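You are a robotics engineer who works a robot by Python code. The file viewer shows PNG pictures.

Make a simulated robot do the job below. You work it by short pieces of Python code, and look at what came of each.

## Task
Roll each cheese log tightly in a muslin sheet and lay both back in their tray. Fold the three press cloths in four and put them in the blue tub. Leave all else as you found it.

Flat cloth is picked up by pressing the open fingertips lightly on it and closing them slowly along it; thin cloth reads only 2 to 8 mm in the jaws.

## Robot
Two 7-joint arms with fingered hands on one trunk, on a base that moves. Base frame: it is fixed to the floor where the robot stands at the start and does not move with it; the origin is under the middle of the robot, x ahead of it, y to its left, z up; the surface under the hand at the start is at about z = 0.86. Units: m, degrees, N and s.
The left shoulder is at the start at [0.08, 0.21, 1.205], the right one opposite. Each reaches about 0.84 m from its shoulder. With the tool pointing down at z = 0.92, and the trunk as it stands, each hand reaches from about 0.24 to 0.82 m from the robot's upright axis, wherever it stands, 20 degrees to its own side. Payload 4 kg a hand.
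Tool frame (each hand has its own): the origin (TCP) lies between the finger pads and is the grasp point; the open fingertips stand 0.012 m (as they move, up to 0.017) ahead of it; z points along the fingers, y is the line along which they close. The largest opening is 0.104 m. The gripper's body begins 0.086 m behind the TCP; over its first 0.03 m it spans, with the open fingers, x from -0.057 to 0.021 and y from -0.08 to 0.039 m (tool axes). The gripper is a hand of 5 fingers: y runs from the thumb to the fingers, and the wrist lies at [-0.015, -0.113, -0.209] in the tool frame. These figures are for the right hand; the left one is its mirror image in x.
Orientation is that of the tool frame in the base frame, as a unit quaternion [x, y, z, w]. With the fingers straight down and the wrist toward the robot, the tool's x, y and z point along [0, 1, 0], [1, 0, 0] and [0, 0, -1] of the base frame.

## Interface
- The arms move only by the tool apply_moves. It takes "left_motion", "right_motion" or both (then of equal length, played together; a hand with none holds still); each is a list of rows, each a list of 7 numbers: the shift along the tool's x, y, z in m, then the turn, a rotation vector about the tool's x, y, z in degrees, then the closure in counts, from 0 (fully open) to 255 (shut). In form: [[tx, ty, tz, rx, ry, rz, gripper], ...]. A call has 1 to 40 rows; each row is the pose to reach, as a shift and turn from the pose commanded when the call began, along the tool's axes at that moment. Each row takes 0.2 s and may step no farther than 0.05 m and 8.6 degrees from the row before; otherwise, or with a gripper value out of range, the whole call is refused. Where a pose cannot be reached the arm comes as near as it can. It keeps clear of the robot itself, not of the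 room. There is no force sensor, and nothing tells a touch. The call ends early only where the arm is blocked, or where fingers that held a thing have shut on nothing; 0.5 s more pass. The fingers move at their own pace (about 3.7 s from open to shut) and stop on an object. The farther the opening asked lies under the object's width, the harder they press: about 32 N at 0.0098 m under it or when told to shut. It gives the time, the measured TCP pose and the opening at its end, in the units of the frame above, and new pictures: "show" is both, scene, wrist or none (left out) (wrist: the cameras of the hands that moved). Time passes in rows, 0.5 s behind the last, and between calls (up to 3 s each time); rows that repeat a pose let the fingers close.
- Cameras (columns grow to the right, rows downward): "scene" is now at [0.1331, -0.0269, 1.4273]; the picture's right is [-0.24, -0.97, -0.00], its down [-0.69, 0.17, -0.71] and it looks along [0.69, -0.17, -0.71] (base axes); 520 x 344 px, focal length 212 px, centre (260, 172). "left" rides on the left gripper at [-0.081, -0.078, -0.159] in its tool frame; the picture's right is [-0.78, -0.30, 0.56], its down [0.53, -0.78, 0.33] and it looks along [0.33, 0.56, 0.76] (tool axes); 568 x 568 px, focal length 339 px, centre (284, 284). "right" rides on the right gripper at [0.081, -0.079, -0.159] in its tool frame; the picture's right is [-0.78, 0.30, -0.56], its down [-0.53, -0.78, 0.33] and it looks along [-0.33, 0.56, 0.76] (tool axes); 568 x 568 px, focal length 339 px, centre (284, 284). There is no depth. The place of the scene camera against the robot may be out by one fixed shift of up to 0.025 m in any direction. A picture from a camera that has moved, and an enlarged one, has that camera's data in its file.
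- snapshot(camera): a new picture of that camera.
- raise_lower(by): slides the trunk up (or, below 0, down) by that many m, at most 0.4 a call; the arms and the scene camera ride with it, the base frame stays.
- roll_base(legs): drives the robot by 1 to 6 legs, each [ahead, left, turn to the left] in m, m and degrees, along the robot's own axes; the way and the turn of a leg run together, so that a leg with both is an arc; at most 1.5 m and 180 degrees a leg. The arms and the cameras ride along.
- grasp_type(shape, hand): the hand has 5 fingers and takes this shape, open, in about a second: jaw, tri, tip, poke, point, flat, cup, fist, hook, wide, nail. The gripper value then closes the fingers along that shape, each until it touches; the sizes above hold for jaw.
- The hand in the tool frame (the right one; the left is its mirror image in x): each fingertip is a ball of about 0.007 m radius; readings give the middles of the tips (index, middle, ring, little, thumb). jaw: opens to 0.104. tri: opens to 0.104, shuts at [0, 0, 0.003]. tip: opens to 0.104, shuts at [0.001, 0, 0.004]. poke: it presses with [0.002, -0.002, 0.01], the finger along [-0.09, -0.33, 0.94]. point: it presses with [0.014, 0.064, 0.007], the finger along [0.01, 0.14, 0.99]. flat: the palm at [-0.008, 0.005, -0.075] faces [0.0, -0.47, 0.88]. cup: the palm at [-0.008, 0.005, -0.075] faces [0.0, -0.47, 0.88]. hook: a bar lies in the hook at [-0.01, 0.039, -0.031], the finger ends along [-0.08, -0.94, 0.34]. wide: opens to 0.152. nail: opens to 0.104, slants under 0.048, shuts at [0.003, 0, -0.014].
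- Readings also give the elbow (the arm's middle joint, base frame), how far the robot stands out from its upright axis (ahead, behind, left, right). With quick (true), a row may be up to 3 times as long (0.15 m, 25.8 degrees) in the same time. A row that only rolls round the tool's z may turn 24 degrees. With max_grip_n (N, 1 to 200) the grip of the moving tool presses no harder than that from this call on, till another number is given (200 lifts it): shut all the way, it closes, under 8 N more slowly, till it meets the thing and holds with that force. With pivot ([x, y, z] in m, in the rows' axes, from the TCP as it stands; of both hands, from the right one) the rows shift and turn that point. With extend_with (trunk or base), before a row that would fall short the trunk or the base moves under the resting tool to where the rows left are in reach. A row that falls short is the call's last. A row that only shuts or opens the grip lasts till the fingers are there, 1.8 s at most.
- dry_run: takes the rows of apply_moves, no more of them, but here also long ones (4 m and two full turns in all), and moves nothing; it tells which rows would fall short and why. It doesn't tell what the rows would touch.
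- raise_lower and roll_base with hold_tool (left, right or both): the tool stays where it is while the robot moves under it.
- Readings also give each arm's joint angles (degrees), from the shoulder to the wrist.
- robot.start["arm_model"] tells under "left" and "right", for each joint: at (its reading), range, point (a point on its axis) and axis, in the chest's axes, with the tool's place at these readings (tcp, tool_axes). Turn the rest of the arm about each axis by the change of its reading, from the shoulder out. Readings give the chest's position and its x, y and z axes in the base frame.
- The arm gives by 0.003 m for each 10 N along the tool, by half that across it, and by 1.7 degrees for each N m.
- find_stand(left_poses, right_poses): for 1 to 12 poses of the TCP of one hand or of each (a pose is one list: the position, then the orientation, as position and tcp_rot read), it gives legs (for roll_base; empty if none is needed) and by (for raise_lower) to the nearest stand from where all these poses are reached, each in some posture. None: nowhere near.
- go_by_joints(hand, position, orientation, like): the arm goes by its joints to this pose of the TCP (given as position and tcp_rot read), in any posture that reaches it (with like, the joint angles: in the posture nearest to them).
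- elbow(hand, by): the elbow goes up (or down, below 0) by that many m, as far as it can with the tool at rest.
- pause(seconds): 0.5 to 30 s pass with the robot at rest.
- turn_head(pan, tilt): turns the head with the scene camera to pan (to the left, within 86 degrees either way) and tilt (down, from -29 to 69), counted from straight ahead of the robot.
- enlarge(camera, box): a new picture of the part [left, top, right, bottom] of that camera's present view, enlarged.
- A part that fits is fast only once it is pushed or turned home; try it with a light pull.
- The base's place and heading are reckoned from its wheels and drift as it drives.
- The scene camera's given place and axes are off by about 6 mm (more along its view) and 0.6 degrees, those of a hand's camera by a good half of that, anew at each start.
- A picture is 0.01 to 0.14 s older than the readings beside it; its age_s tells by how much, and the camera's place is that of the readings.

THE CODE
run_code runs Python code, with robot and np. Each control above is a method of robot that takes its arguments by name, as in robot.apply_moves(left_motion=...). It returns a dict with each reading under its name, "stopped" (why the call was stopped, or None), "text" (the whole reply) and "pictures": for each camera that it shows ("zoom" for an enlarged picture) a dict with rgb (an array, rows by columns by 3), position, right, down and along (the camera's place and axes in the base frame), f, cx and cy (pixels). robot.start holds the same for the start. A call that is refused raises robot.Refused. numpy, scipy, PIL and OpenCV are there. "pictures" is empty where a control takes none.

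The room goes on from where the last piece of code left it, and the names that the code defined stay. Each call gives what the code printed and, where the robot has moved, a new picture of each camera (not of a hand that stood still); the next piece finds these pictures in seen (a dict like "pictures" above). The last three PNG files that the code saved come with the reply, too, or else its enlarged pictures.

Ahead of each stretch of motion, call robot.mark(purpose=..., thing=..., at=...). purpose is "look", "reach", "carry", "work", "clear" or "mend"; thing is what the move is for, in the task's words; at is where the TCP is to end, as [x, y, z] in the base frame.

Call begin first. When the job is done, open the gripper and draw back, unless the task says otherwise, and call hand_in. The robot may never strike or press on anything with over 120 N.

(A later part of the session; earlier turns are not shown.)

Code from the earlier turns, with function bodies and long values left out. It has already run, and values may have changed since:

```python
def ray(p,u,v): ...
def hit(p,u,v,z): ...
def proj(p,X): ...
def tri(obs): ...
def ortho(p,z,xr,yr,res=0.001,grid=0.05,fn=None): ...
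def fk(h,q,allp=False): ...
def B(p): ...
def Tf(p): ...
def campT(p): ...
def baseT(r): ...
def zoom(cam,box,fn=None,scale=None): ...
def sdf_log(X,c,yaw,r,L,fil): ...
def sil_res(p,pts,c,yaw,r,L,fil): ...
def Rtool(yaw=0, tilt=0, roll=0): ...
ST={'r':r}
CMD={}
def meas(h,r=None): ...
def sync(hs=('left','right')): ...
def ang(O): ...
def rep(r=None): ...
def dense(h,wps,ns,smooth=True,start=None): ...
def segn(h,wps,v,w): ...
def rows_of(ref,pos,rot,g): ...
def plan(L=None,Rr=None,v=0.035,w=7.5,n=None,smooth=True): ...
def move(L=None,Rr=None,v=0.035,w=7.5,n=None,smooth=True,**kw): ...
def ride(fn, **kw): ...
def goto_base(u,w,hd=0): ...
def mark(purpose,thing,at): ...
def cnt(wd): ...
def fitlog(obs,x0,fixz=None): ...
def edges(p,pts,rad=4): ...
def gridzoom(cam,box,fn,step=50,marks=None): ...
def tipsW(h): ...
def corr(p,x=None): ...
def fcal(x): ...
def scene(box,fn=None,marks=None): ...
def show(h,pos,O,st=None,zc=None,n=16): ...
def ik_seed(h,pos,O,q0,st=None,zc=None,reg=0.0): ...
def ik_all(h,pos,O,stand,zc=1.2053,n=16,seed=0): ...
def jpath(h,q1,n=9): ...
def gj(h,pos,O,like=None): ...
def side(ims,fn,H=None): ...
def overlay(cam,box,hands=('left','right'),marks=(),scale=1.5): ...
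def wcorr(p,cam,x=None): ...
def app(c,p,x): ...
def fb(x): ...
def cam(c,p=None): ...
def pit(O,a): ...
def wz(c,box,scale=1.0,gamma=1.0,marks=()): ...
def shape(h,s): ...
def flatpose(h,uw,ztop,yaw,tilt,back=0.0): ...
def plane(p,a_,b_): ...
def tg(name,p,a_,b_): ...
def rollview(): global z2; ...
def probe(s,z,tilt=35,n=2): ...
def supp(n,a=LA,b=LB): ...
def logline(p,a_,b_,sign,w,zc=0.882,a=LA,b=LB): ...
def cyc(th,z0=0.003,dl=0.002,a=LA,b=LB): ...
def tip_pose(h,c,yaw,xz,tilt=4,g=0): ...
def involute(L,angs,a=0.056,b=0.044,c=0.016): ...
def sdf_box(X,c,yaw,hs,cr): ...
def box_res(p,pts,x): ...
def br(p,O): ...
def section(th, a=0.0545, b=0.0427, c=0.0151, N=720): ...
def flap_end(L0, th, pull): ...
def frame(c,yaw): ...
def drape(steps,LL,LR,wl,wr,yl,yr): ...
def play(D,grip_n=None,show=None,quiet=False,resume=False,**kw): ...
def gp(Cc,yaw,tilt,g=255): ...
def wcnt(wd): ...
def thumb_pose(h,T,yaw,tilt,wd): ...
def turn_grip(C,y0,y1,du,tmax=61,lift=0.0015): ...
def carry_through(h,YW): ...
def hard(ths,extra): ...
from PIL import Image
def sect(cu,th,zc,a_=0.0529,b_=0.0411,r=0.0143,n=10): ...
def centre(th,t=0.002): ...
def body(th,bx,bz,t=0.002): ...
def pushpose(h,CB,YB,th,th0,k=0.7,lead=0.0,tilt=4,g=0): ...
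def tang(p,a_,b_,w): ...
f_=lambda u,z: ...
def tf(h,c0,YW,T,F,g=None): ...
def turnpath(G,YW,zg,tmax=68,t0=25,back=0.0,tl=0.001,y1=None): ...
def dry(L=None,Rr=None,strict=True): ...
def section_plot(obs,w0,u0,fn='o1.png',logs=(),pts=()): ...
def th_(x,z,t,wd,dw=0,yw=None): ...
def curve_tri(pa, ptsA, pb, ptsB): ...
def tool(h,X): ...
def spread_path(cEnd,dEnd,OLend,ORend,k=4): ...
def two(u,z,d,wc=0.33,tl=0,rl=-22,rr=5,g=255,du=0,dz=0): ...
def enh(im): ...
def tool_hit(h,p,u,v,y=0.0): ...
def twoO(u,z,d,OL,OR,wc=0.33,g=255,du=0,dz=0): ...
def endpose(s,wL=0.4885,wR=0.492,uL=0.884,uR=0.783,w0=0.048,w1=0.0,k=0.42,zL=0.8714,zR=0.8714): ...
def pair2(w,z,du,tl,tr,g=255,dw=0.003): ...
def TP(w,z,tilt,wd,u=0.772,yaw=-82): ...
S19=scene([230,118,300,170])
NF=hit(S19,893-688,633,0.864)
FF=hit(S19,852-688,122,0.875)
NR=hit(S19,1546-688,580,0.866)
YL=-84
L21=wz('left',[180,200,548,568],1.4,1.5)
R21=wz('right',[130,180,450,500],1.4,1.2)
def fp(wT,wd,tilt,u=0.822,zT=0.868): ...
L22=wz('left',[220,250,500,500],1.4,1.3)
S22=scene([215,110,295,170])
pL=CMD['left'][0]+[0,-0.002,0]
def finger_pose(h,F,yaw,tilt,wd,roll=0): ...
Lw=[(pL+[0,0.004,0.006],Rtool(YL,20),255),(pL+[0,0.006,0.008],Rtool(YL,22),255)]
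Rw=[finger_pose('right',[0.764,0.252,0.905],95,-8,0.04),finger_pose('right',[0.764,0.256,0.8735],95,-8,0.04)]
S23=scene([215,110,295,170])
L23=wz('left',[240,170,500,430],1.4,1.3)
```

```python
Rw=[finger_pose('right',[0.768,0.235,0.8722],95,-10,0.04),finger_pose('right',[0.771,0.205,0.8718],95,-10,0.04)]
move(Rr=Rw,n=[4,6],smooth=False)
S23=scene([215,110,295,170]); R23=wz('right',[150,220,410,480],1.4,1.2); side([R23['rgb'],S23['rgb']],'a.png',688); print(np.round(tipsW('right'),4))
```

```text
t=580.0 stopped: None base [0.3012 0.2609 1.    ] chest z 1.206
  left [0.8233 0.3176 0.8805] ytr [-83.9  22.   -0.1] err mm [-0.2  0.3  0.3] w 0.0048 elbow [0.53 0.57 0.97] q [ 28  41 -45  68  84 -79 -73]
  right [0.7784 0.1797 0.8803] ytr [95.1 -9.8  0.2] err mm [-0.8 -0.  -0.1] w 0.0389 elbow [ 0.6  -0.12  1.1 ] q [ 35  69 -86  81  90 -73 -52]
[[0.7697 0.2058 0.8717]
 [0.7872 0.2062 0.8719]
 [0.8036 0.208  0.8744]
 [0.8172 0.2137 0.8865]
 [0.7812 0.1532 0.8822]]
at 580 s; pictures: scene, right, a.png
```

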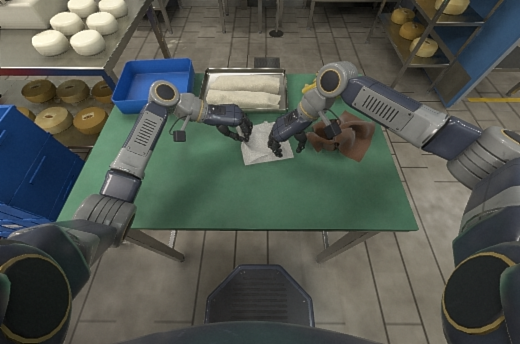

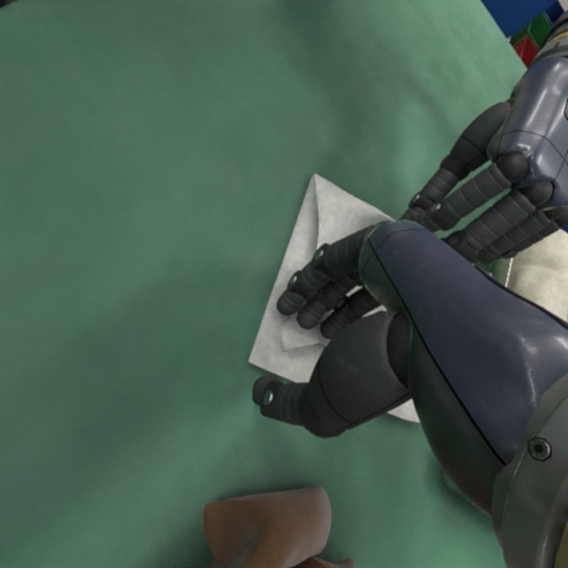

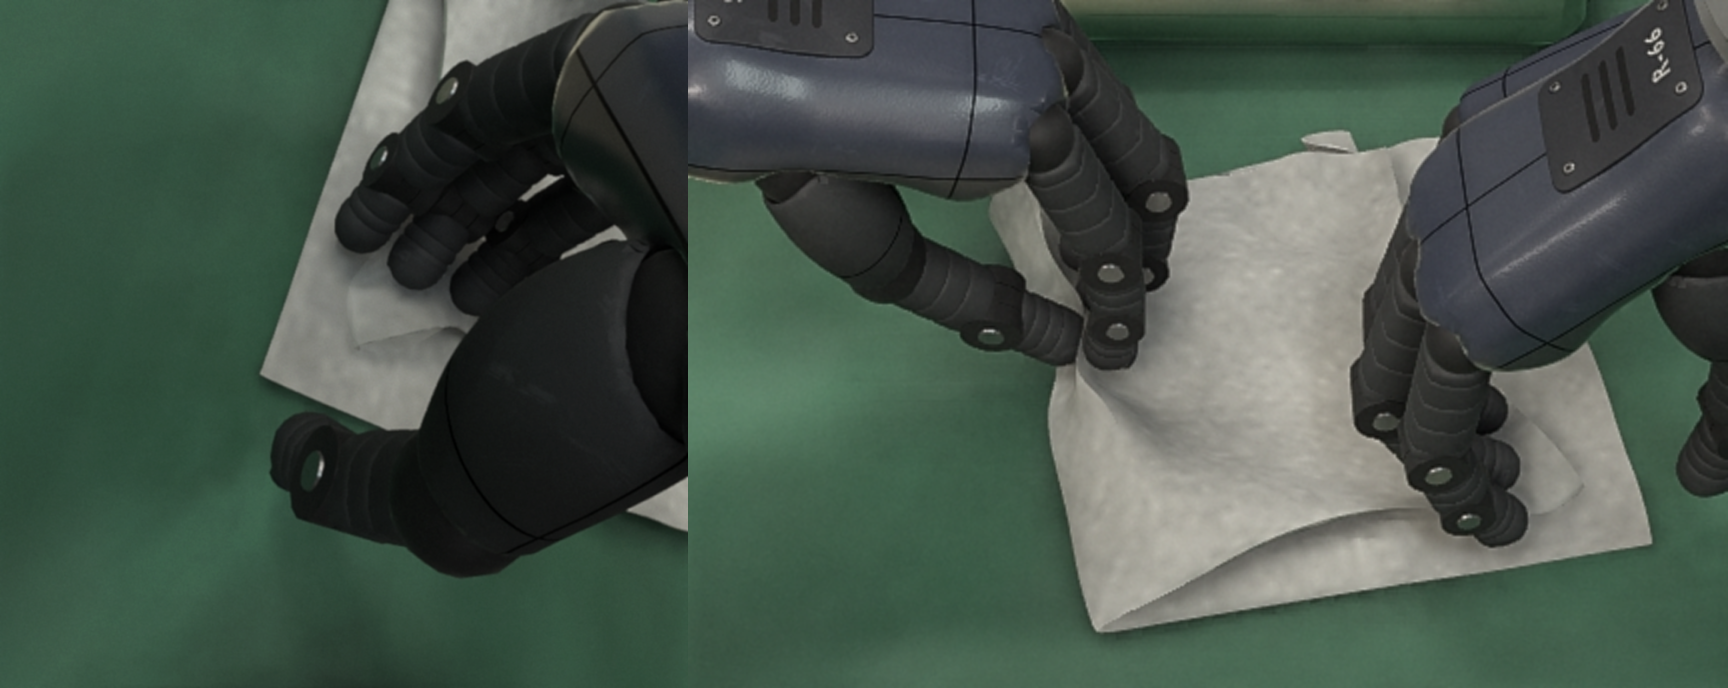

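```python
Rw=[finger_pose('right',[0.772,0.203,0.8698],95,-10,0.04),finger_pose('right',[0.772,0.195,0.90],93,-8,0.04),(np.array([0.75,0.11,0.975]),Rtool(75,0,0),wcnt(0.04))]
mark('clear','white press cloth',Rw[-1][0])
move(Rr=Rw,n=[2,2,4])
S24=scene([215,110,305,175]); L24=wz('left',[200,150,520,470],1.4,1.3); side([L24['rgb'],S24['rgb']],'a.png',688)
T24=scene([100,50,210,123],'b.png')
```

```text
t=582.2 stopped: None base [0.3012 0.2609 1.    ] chest z 1.206
  left [0.8238 0.3176 0.8802] ytr [-83.9  21.9  -0.3] err mm [0.2 0.3 0. ] w 0.0048 elbow [0.53 0.57 0.97] q [ 28  41 -45  68  84 -79 -73]
  right [0.7497 0.1095 0.9753] ytr [75.   0.2  0.1] err mm [-0.3 -0.5  0.3] w 0.0389 elbow [ 0.52 -0.2   1.11] q [ 59  72 -79 100  96 -74 -37]
at 582 s; pictures: scene, right, a.png, b.png
```

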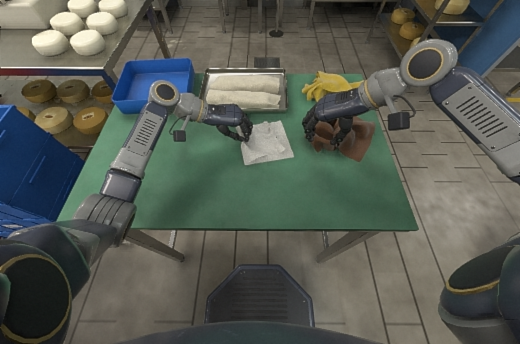

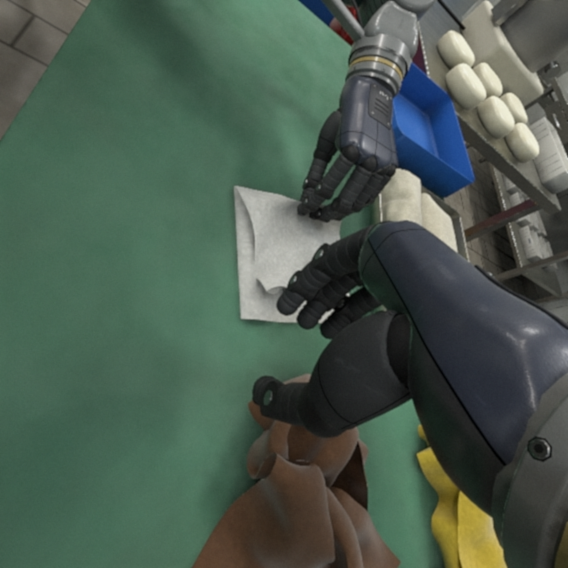

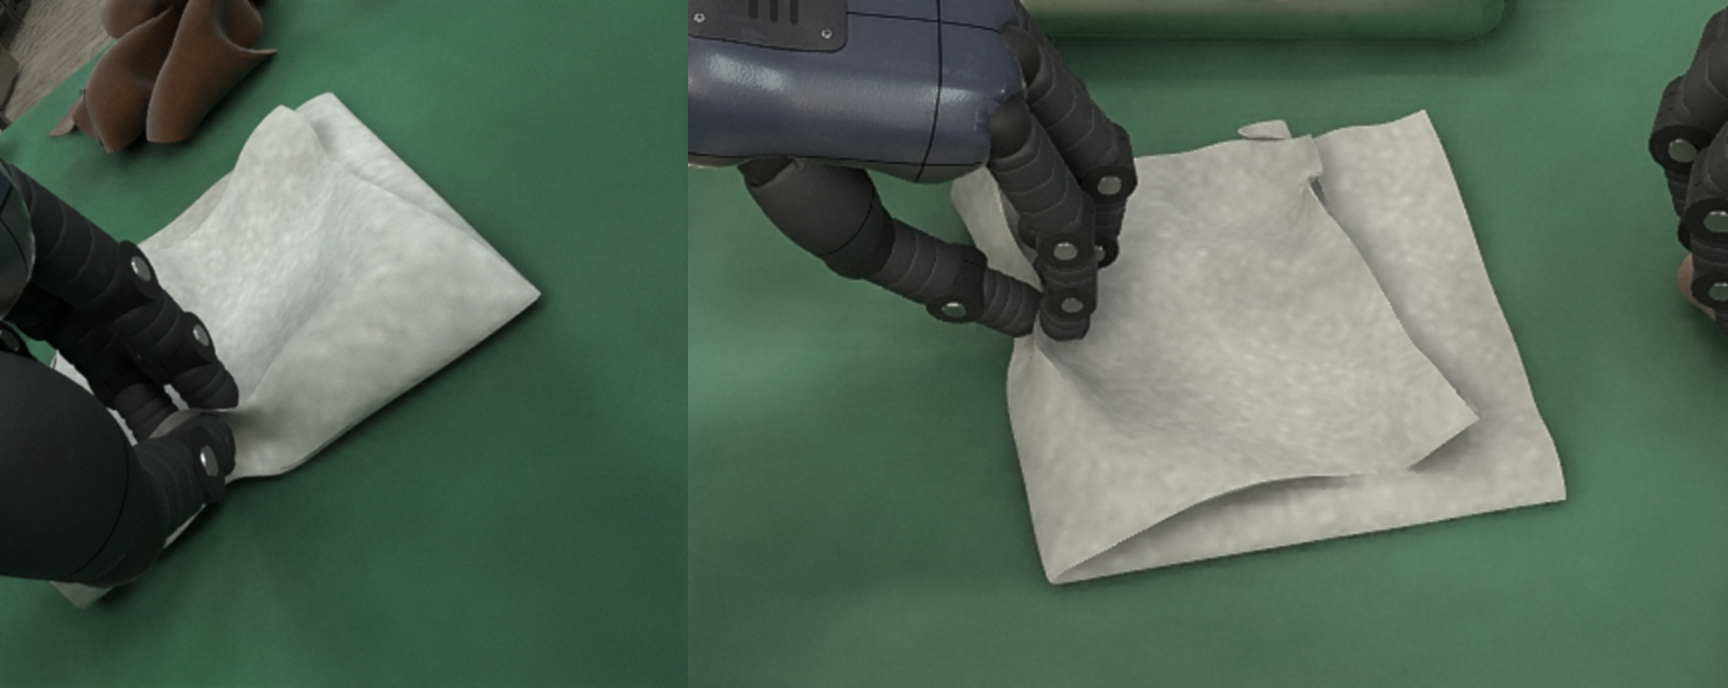

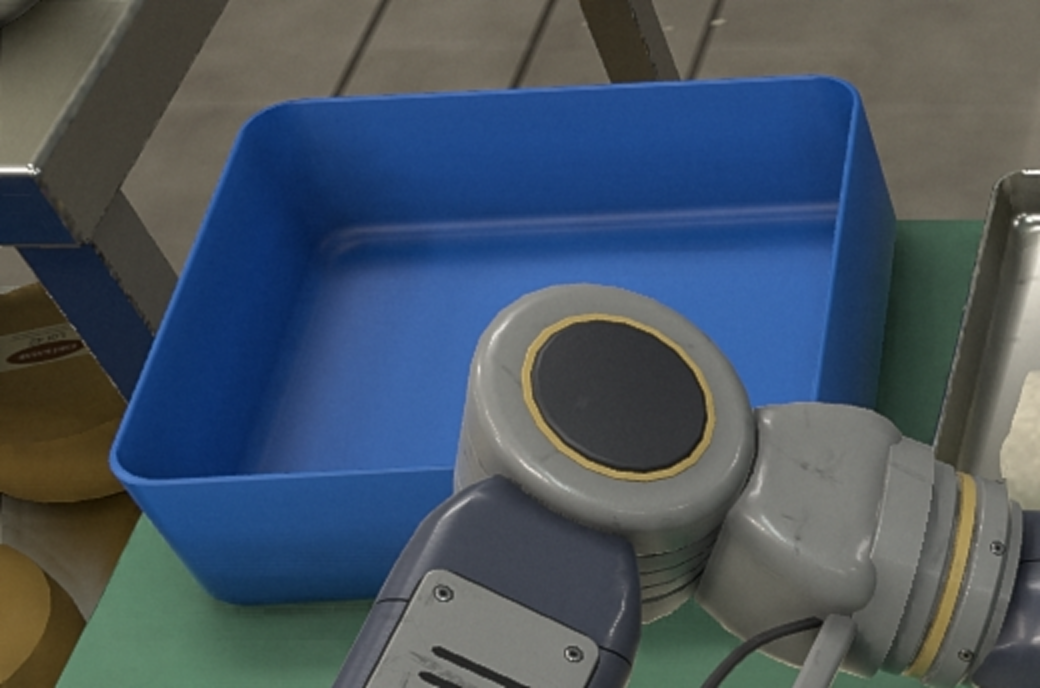

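```python
RT_=wz('right',[380,50,490,210],1.2,1.0); Image.fromarray(RT_['rgb']).save('a.png')
for z in (0.92,0.93):
    print(z,[np.round(hit(T24,*uv,z),3) for uv in [(135,483),(450,470),(115,450),(240,135),(300,100),(810,77),(852,110),(818,400)]])
print('base',hit(T24,230,603,0.861),hit(T24,380,597,0.861),'floor far',hit(T24,400,240,0.864),hit(T24,830,217,0.864),'left',hit(T24,290,320,0.864))
for pos,O in [([1.10,0.625,1.0],Rtool(0,35,0)),([0.99,0.625,0.895],Rtool(0,22,0)),([1.09,0.625,0.895],Rtool(0,10,0)),([1.035,0.69,0.895],Rtool(-90,10,25)),([1.0,0.66,0.895],Rtool(-40,15,15))]:
    show('left',np.array(pos),O)
```

```text
0.92 [array([0.936, 0.731, 0.92 ]), array([0.944, 0.627, 0.92 ]), array([0.952, 0.744, 0.92 ]), array([1.126, 0.759, 0.92 ]), array([1.148, 0.743, 0.92 ]), array([1.167, 0.547, 0.92 ]), array([1.146, 0.527, 0.92 ]), array([0.981, 0.509, 0.92 ])]
0.93 [array([0.925, 0.721, 0.93 ]), array([0.933, 0.619, 0.93 ]), array([0.94 , 0.734, 0.93 ]), array([1.111, 0.748, 0.93 ]), array([1.133, 0.733, 0.93 ]), array([1.151, 0.541, 0.93 ]), array([1.13 , 0.521, 0.93 ]), array([0.969, 0.504, 0.93 ])]
base [0.9399 0.7334 0.861 ] [0.9437 0.6798 0.861 ] floor far [1.1415 0.7287 0.864 ] [1.1593 0.5543 0.864 ] left [1.0911 0.7581 0.864 ]
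left [1.1   0.625 1.   ] 16
    [ 18.  59.  -2.  41.  33. -33. -33.] [0.61 0.55 1.03]
    [ 24.  60. -21.  41.  41. -30. -24.] [0.6  0.59 1.04]
    [ 31.  64. -43.  41.  50. -24. -13.] [0.59 0.63 1.06]
    [ 36.  71. -67.  41.  60. -18.   1.] [0.59 0.66 1.1 ]
left [0.99  0.625 0.895] 16
    [ 17.  39.   5.  64.  23. -49. -30.] [0.54 0.53 0.96]
    [ 41.  44. -39.  64.  35. -41. -10.] [0.51 0.61 0.98]
    [ 45.  47. -50.  64.  38. -38.  -4.] [0.51 0.64 0.99]
    [ 52.  56. -71.  64.  44. -31.   9.] [0.51 0.68 1.03]
left [1.09  0.625 0.895] 0
left [1.035 0.69  0.895] 0
left [1.    0.66  0.895] 16
    [ 25.  60.  11.  31.  40. -67. -89.] [0.6  0.58 1.04]
    [ 32.  60. -13.  31.  58. -63. -85.] [0.58 0.61 1.04]
    [ 41.  65. -51.  31.  91. -54. -82.] [0.57 0.66 1.07]
    [ 44.  71. -75.  31. 115. -48. -84.] [0.56 0.69 1.1 ]
at 582 s; pictures: a.png
```

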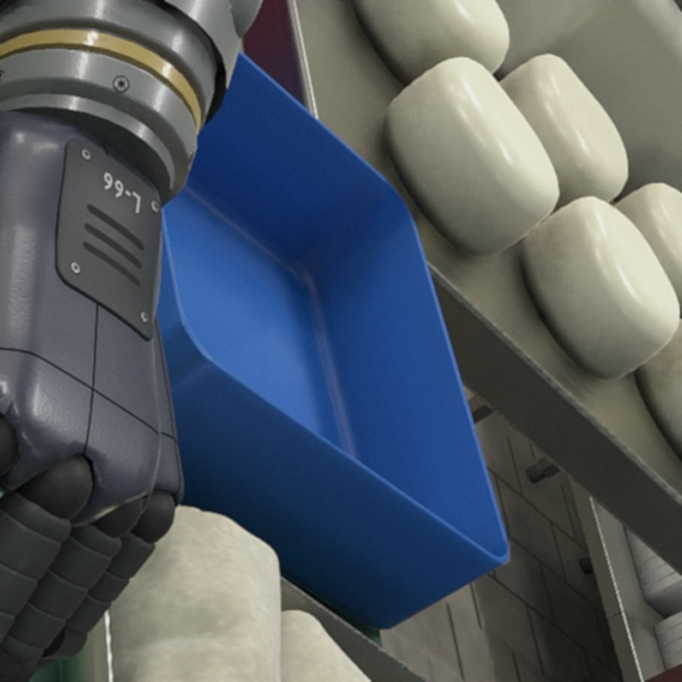

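```python
print(tri([(RT_,506,558),(T24,843,81)]),tri([(RT_,408,203),(T24,262,112)]))
for z in (0.92,0.93): print(z,[np.round(hit(RT_,*uv,z),3) for uv in [(200,348),(350,457),(490,556),(470,410),(300,108),(170,270)]])
print('floor corner',tri([(RT_,305,272),(T24,335,243)]))
```

```text
(array([1.1627, 0.533 , 0.9211]), [array([-0.2, -0.1]), array([-0.1, -0.5])]) (array([1.1428, 0.7556, 0.9203]), [array([-3.3,  0. ]), array([-0. , -4.3])])
0.92 [array([0.964, 0.511, 0.92 ]), array([1.053, 0.518, 0.92 ]), array([1.151, 0.528, 0.92 ]), array([1.163, 0.625, 0.92 ]), array([1.061, 0.751, 0.92 ]), array([0.951, 0.543, 0.92 ])]
0.93 [array([0.949, 0.49 , 0.93 ]), array([1.034, 0.497, 0.93 ]), array([1.128, 0.506, 0.93 ]), array([1.139, 0.598, 0.93 ]), array([1.041, 0.718, 0.93 ]), array([0.937, 0.52 , 0.93 ])]
floor corner (array([1.1321, 0.7495, 0.8702]), [array([-1.7, -0.1]), array([-0.1, -2.4])])
at 582 s; pictures: none, as the robot has not moved
```

```python
Lw=[(np.array([0.822,0.335,0.93]),Rtool(-80,25),255),(np.array([0.84,0.40,1.03]),Rtool(-55,25),255),(np.array([0.95,0.55,1.085]),Rtool(-15,25),255),(np.array([1.06,0.635,1.075]),Rtool(5,28),255)]
dry(Lw+[(np.array([1.11,0.64,1.01]),Rtool(5,30),255),(np.array([1.07,0.637,0.95]),Rtool(5,18),255),(np.array([1.015,0.632,0.887]),Rtool(5,0),255)])
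mark('carry','white press cloth',[1.015,0.632,0.887])
move(Lw,n=[3,4,6,4])
S25=scene([100,10,220,130],'a.png'); L25=wz('left',[130,200,498,568],1.4,1.3); Image.fromarray(L25['rgb']).save('b.png')
```

```text
every row is in reach
t=586.1 stopped: None base [0.3012 0.2609 1.    ] chest z 1.206
  left [1.0598 0.635  1.0754] ytr [ 4.7 27.9 -0.2] err mm [-0.2 -0.   0.4] w 0.0048 elbow [0.59 0.63 1.07] q [ 32  66 -32  57  31 -50   1]
  right [0.75   0.1096 0.9748] ytr [75.   0.1  0.1] err mm [ 0.  -0.4 -0.2] w 0.0389 elbow [ 0.52 -0.2   1.11] q [ 59  72 -79 100  96 -74 -37]
at 587 s; pictures: scene, left, a.png, b.png
```

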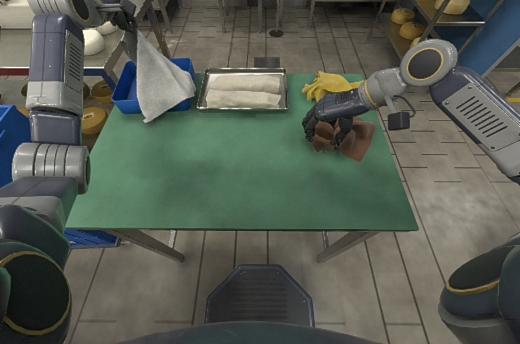

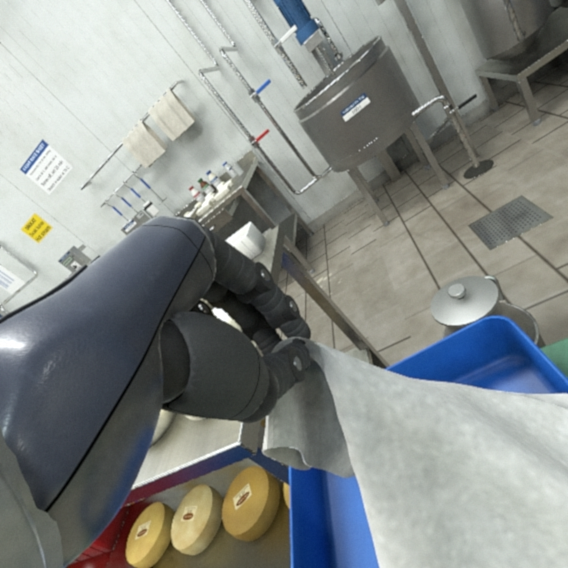

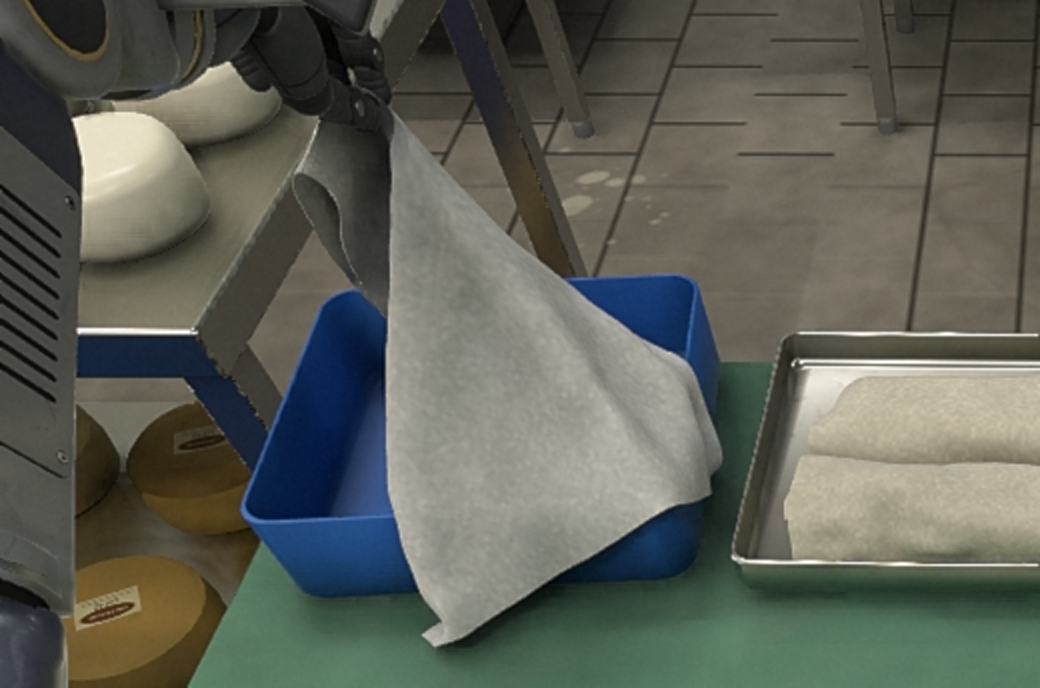

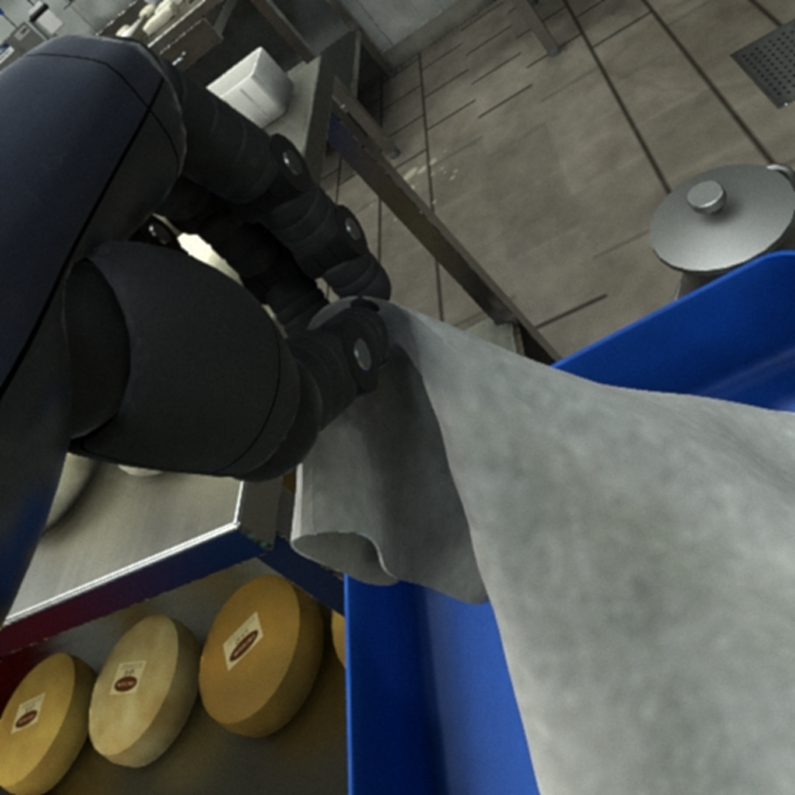

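```python
Lw=[(np.array([1.0,0.61,1.17]),Rtool(0,28),255),(np.array([0.88,0.48,1.21]),Rtool(-8,22),255),(np.array([0.80,0.38,1.22]),Rtool(-15,18),255)]
ORp=Rtool(5,0,72)
Rw=[(np.array([0.755,0.115,1.0]),Rtool(55,0,20),wcnt(0.03)),(np.array([0.76,0.125,1.03]),Rtool(28,0,48),wcnt(0.03)),(np.array([0.765,0.14,1.05]),ORp,wcnt(0.03))]
dry(Lw,Rw)
mark('mend','white press cloth (fell open)',Lw[-1][0])
move(Lw,Rw,n=[4,5,5])
S26=scene([160,20,320,180],'a.png'); R26=wz('right',[0,100,400,500],1.5); Image.fromarray(R26['rgb']).save('b.png')
```

```text
every row is in reach
t=591.1 stopped: None base [0.3012 0.2609 1.    ] chest z 1.206
  left [0.7997 0.38   1.2201] ytr [-15.   18.1   0.1] err mm [-0.3  0.   0.1] w 0.0048 elbow [0.62 0.63 1.15] q [  30   83  -38  110   52 -104   36]
  right [0.7651 0.1398 1.0499] ytr [ 4.4 -0.6 72. ] err mm [ 0.1 -0.2 -0.1] w 0.0306 elbow [ 0.4  -0.17  1.  ] q [ 81  48 -82 106 104 -50  26]
at 592 s; pictures: scene, right, left, a.png, b.png
```

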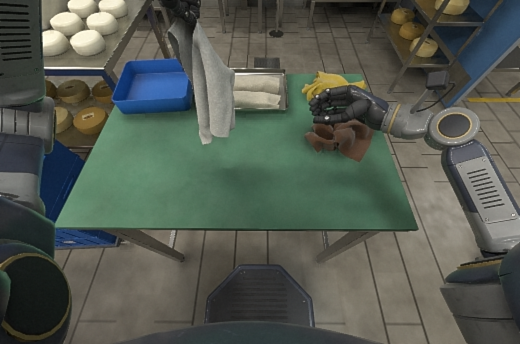

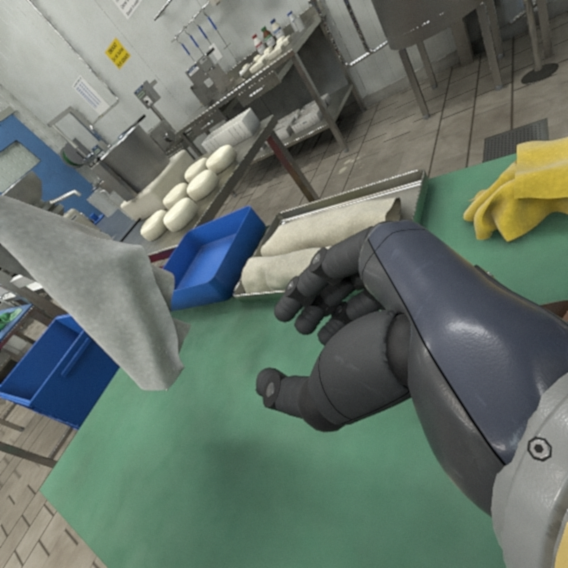

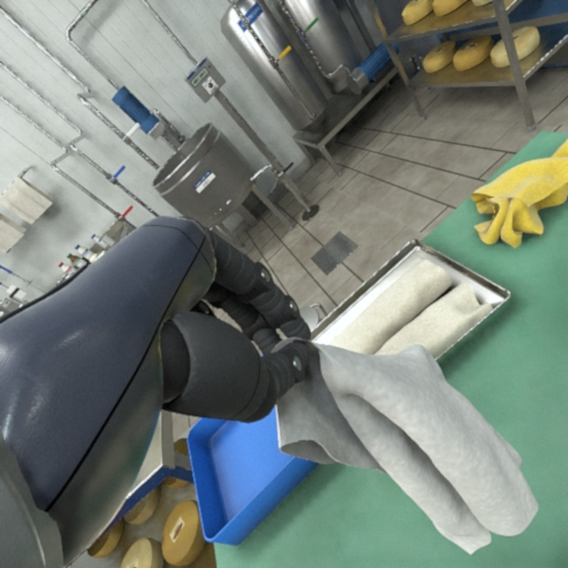

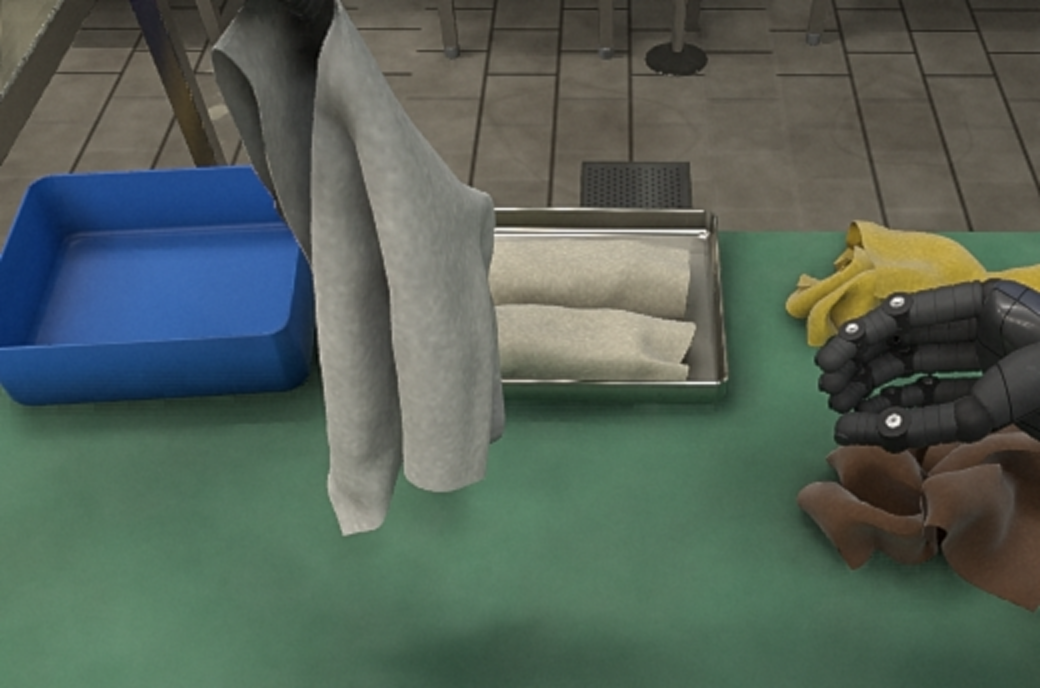

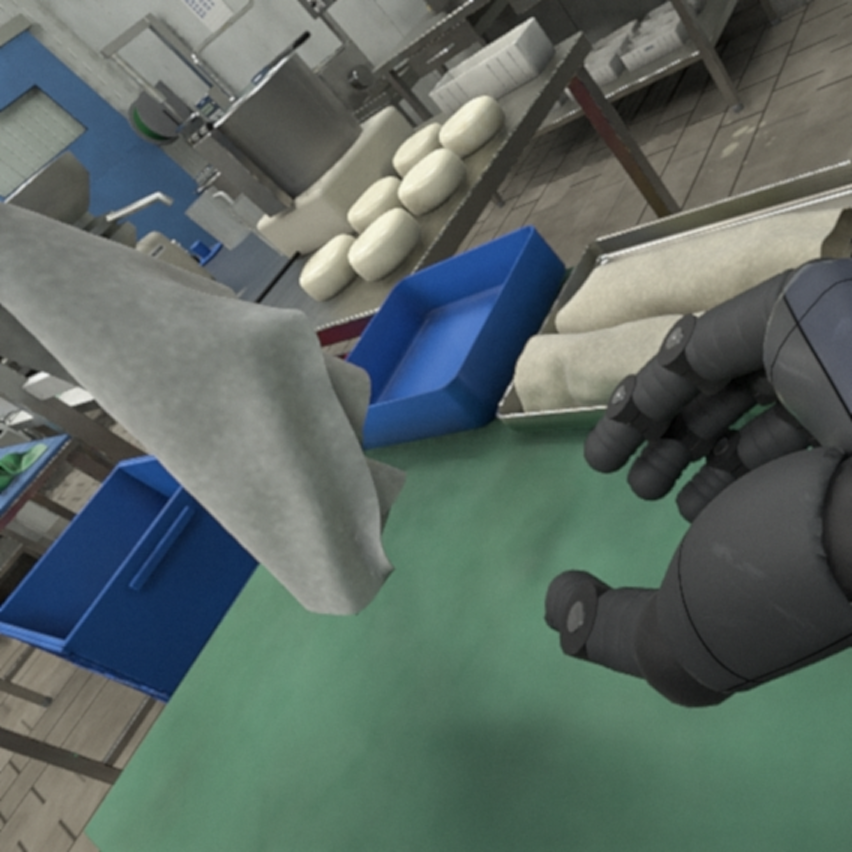

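```python
Sa=scene([185,100,255,155]); Ra=wz('right',[90,230,230,410],1.3,1.1); La=wz('left',[400,420,568,568],1.3,1.3)
Image.fromarray(Sa['rgb']).save('a.png'); side([Ra['rgb'],La['rgb']],'b.png')
```

```text
at 595 s; pictures: a.png, b.png
```

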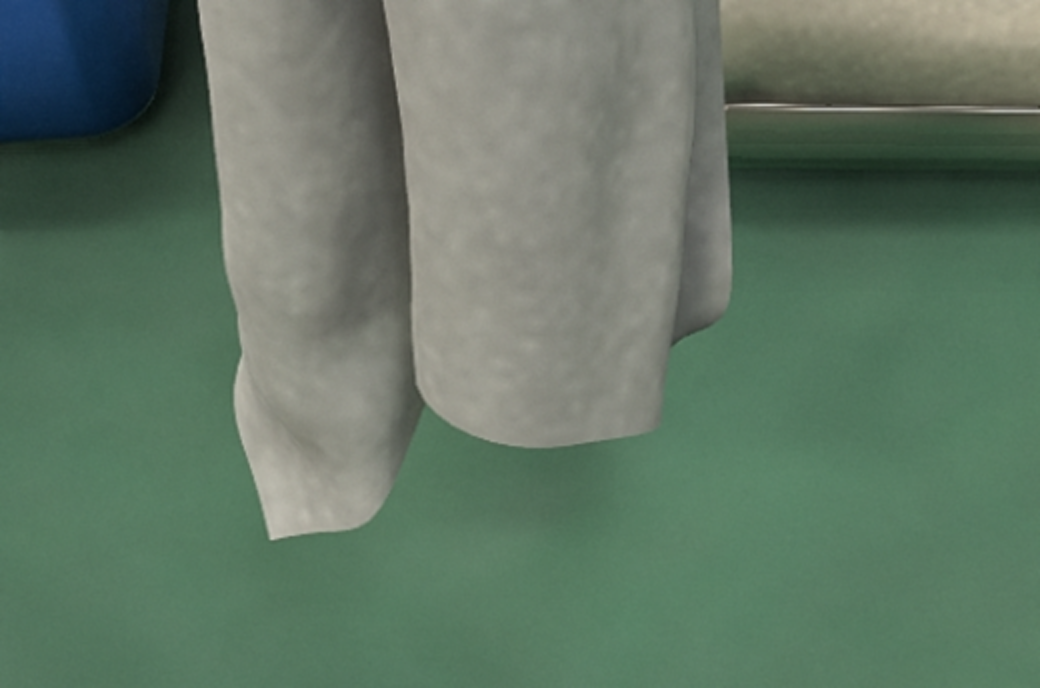

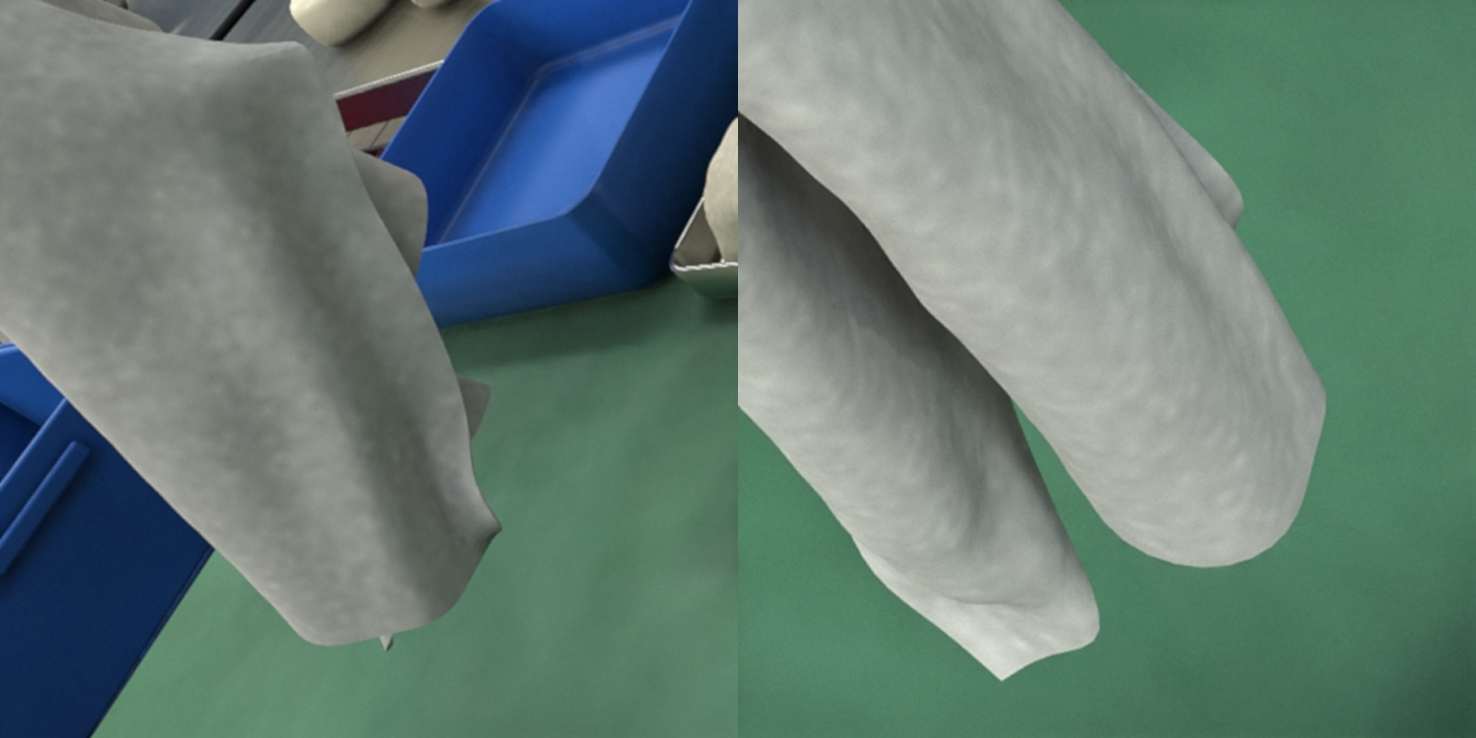

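```python
o=738
print('tip',tri([(Sa,270,540),(La,1003-o,681),(Ra,388,651)]),tri([(Sa,270,540),(La,1003-o,681)]))
print('right bend',tri([(Sa,368,524),(La,1097-o,637)]),'left',tri([(Sa,236,400),(La,870-o,570)]))
print('tube bottom',tri([(Sa,530,447),(La,1220-o,566)]),tri([(Sa,660,428),(La,1325-o,400)]))
print('far',tri([(Sa,728,310),(La,1242-o,200)]), 'other corner', tri([(Sa,728,310),(Ra,502,530)]))
print('hem R'); curve_tri(Sa,[(310,534),(345,530),(390,490),(415,430)],La,[(1003-o,681),(1040-o,660),(1080-o,649),(1099-o,628),(1085-o,570),(1045-o,490),(1015-o,410)])
print('edge L'); curve_tri(Sa,[(260,495),(245,440)],La,[(1003-o,681),(940-o,630),(885-o,585),(850-o,530)])
```

```text
tip (array([0.7532, 0.4237, 0.9427]), [array([ 2.9, 14.2]), array([-4.4, -9.2]), array([-3.9, -5.2])]) (array([0.7497, 0.4218, 0.952 ]), [array([-1.2,  0.2]), array([ 0.7, -1. ])])
right bend (array([0.7443, 0.3985, 0.9647]), [array([-4.1,  0.7]), array([ 2.5, -3.6])]) left (array([0.7714, 0.4281, 0.9706]), [array([-3.5,  0.4]), array([ 2. , -2.7])])
tube bottom (array([0.7366, 0.3641, 0.9978]), [array([-28.7,   4.4]), array([ 18.9, -26.4])]) (array([0.7457, 0.3363, 0.9937]), [array([-5.9,  1.7]), array([ 3.4, -6. ])])
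far (array([0.7746, 0.3235, 0.9959]), [array([ 1.3, -0.3]), array([-0.7,  1.2])]) other corner (array([0.7786, 0.3242, 0.9881]), [array([ 2.8, 11.3]), array([-2.2, -8.6])])
hem R
(310, 534) [0.7477 0.4117 0.9569] err 0.4 [306. 659.]
(345, 530) [0.7448 0.403  0.9622] err 0.2 [345. 646.]
(390, 490) [0.7516 0.3937 0.9668] err 0.2 [348. 576.]
(415, 430) [0.7653 0.3899 0.9692] err 0.2 [306. 488.]
edge L
(260, 495) [0.7472 0.4187 0.9702] err 0.2 [257. 675.]
(245, 440) [0.7535 0.4203 0.9797] err 0.2 [210. 636.]
at 595 s; pictures: none, as the robot has not moved
```

```python
for uv in [(490,385),(427,195),(300,45)]:
    o_,d=ray(Ra,*uv); print(uv)
    for w_ in np.arange(0.30,0.46,0.025):
        X=o_+d*(w_-o_[1])/d[1]; print('  ',np.round(X,3),'dist',round(np.linalg.norm(X-CMD['left'][0]),3),'scene',np.round(proj(S26,X)))
```

```text
(490, 385)
   [0.797 0.3   1.023] dist 0.212 scene [546. 387.]
   [0.806 0.325 1.01 ] dist 0.217 scene [505. 393.]
   [0.815 0.35  0.997] dist 0.226 scene [466. 398.]
   [0.823 0.375 0.984] dist 0.238 scene [430. 403.]
   [0.832 0.4   0.97 ] dist 0.253 scene [395. 408.]
   [0.841 0.425 0.957] dist 0.27 scene [363. 413.]
   [0.849 0.45  0.944] dist 0.289 scene [332. 417.]
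(427, 195)
   [0.824 0.3   1.063] dist 0.178 scene [544. 297.]
   [0.835 0.325 1.053] dist 0.18 scene [501. 298.]
   [0.846 0.35  1.043] dist 0.186 scene [461. 299.]
   [0.857 0.375 1.033] dist 0.196 scene [422. 300.]
   [0.868 0.4   1.023] dist 0.21 scene [386. 301.]
   [0.879 0.425 1.013] dist 0.226 scene [351. 302.]
   [0.89  0.45  1.003] dist 0.245 scene [318. 303.]
(300, 45)
   [0.831 0.3   1.105] dist 0.143 scene [540. 216.]
   [0.843 0.325 1.099] dist 0.14 scene [494. 212.]
   [0.855 0.35  1.093] dist 0.142 scene [449. 209.]
   [0.866 0.375 1.086] dist 0.149 scene [407. 205.]
   [0.878 0.4   1.08 ] dist 0.161 scene [367. 202.]
   [0.89  0.425 1.074] dist 0.177 scene [328. 199.]
   [0.901 0.45  1.067] dist 0.196 scene [291. 196.]
at 595 s; pictures: none, as the robot has not moved
```

```python
Lw=[(np.array([0.765,0.335,1.285]),Rtool(-102,20),255)]
dry(Lw)
mark('reach','white press cloth (corner)',[0.79,0.30,1.04])
move(Lw,n=[13])
S27=scene([190,40,320,160],'a.png'); R27=wz('right',[0,100,400,500],1.5); Image.fromarray(R27['rgb']).save('b.png')
```

```text
every row is in reach
t=598.1 stopped: None base [0.3012 0.2609 1.    ] chest z 1.206
  left [0.7648 0.3352 1.285 ] ytr [-101.8   19.9   -0.2] err mm [-0.2  0.2  0. ] w 0.0044 elbow [0.65 0.6  1.21] q [  23   94  -34   60  117 -107  -42]
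  right [0.7648 0.1393 1.05  ] ytr [ 4.6 -0.5 71.9] err mm [-0.2 -0.7  0. ] w 0.0306 elbow [ 0.4  -0.17  1.  ] q [ 81  48 -82 106 104 -50  26]
at 599 s; pictures: scene, left, a.png, b.png
```

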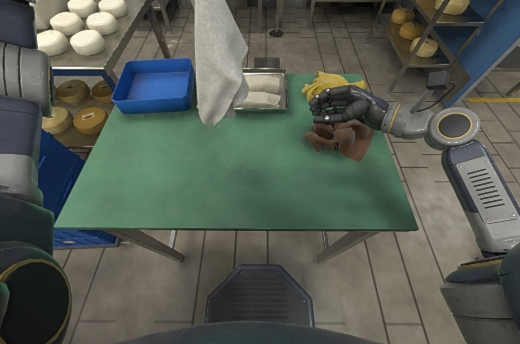

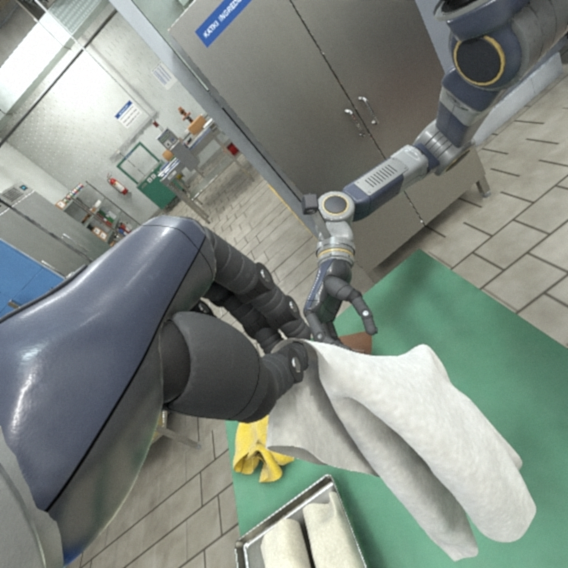

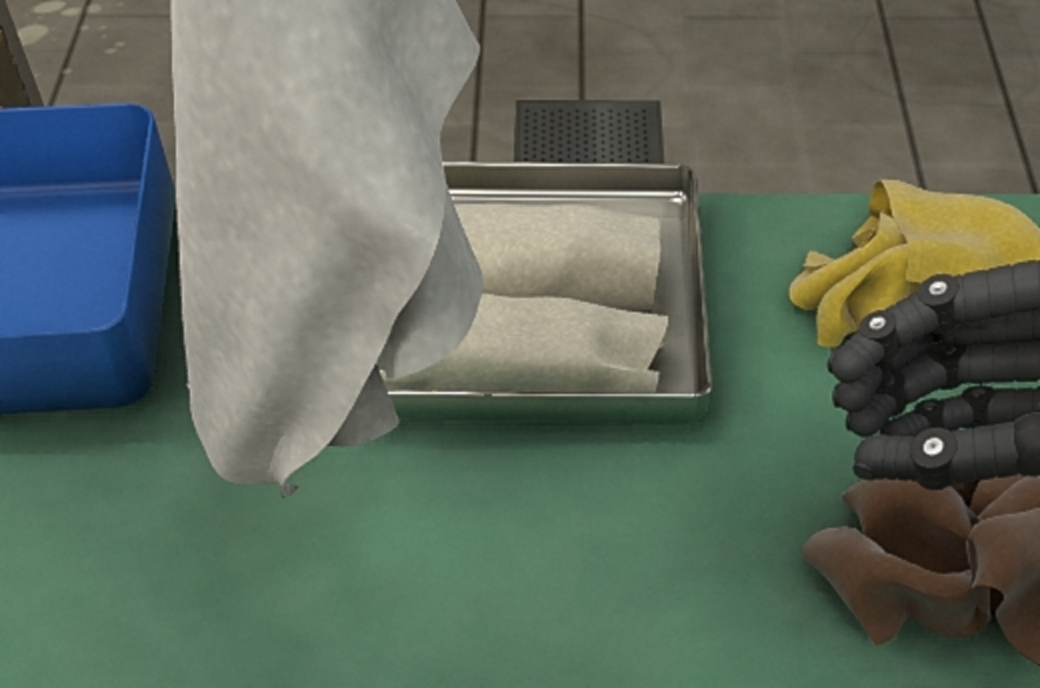

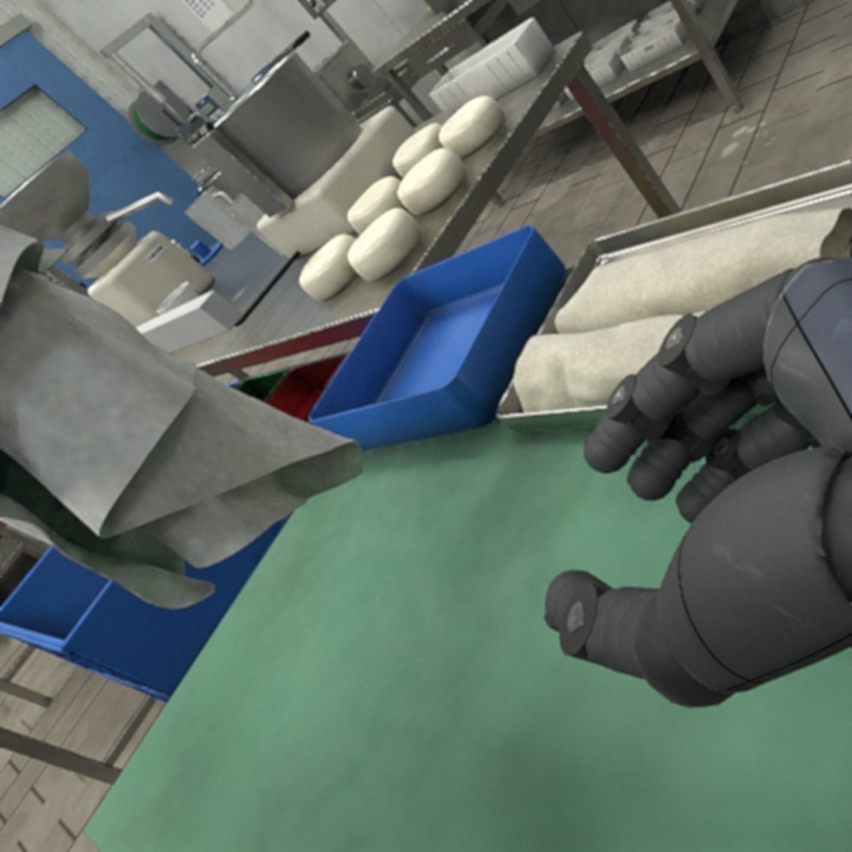

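```python
Sa=scene([195,85,255,135]); Ra=wz('right',[0,230,190,420],1.5,1.0)
Image.fromarray(Sa['rgb']).save('a.png'); Image.fromarray(Ra['rgb']).save('b.png')
print(tri([(S27,292,488),(R27,213,590)]),tri([(S27,398,420),(R27,200,566)]),tri([(S27,385,375),(R27,100,535)]),tri([(S27,480,290),(R27,190,380)]))
```

```text
(array([0.7256, 0.3615, 1.0447]), [array([1.3, 5.4]), array([-1. , -4.5])]) (array([0.7291, 0.3182, 1.0731]), [array([ 2.7, 13.4]), array([ -3. , -11.7])]) (array([0.7202, 0.3191, 1.1063]), [array([0.7, 4.9]), array([-1.1, -4.2])]) (array([0.7685, 0.2894, 1.1146]), [array([  0.2, -27.5]), array([ 6.5, 24.2])])
at 599 s; pictures: a.png, b.png
```

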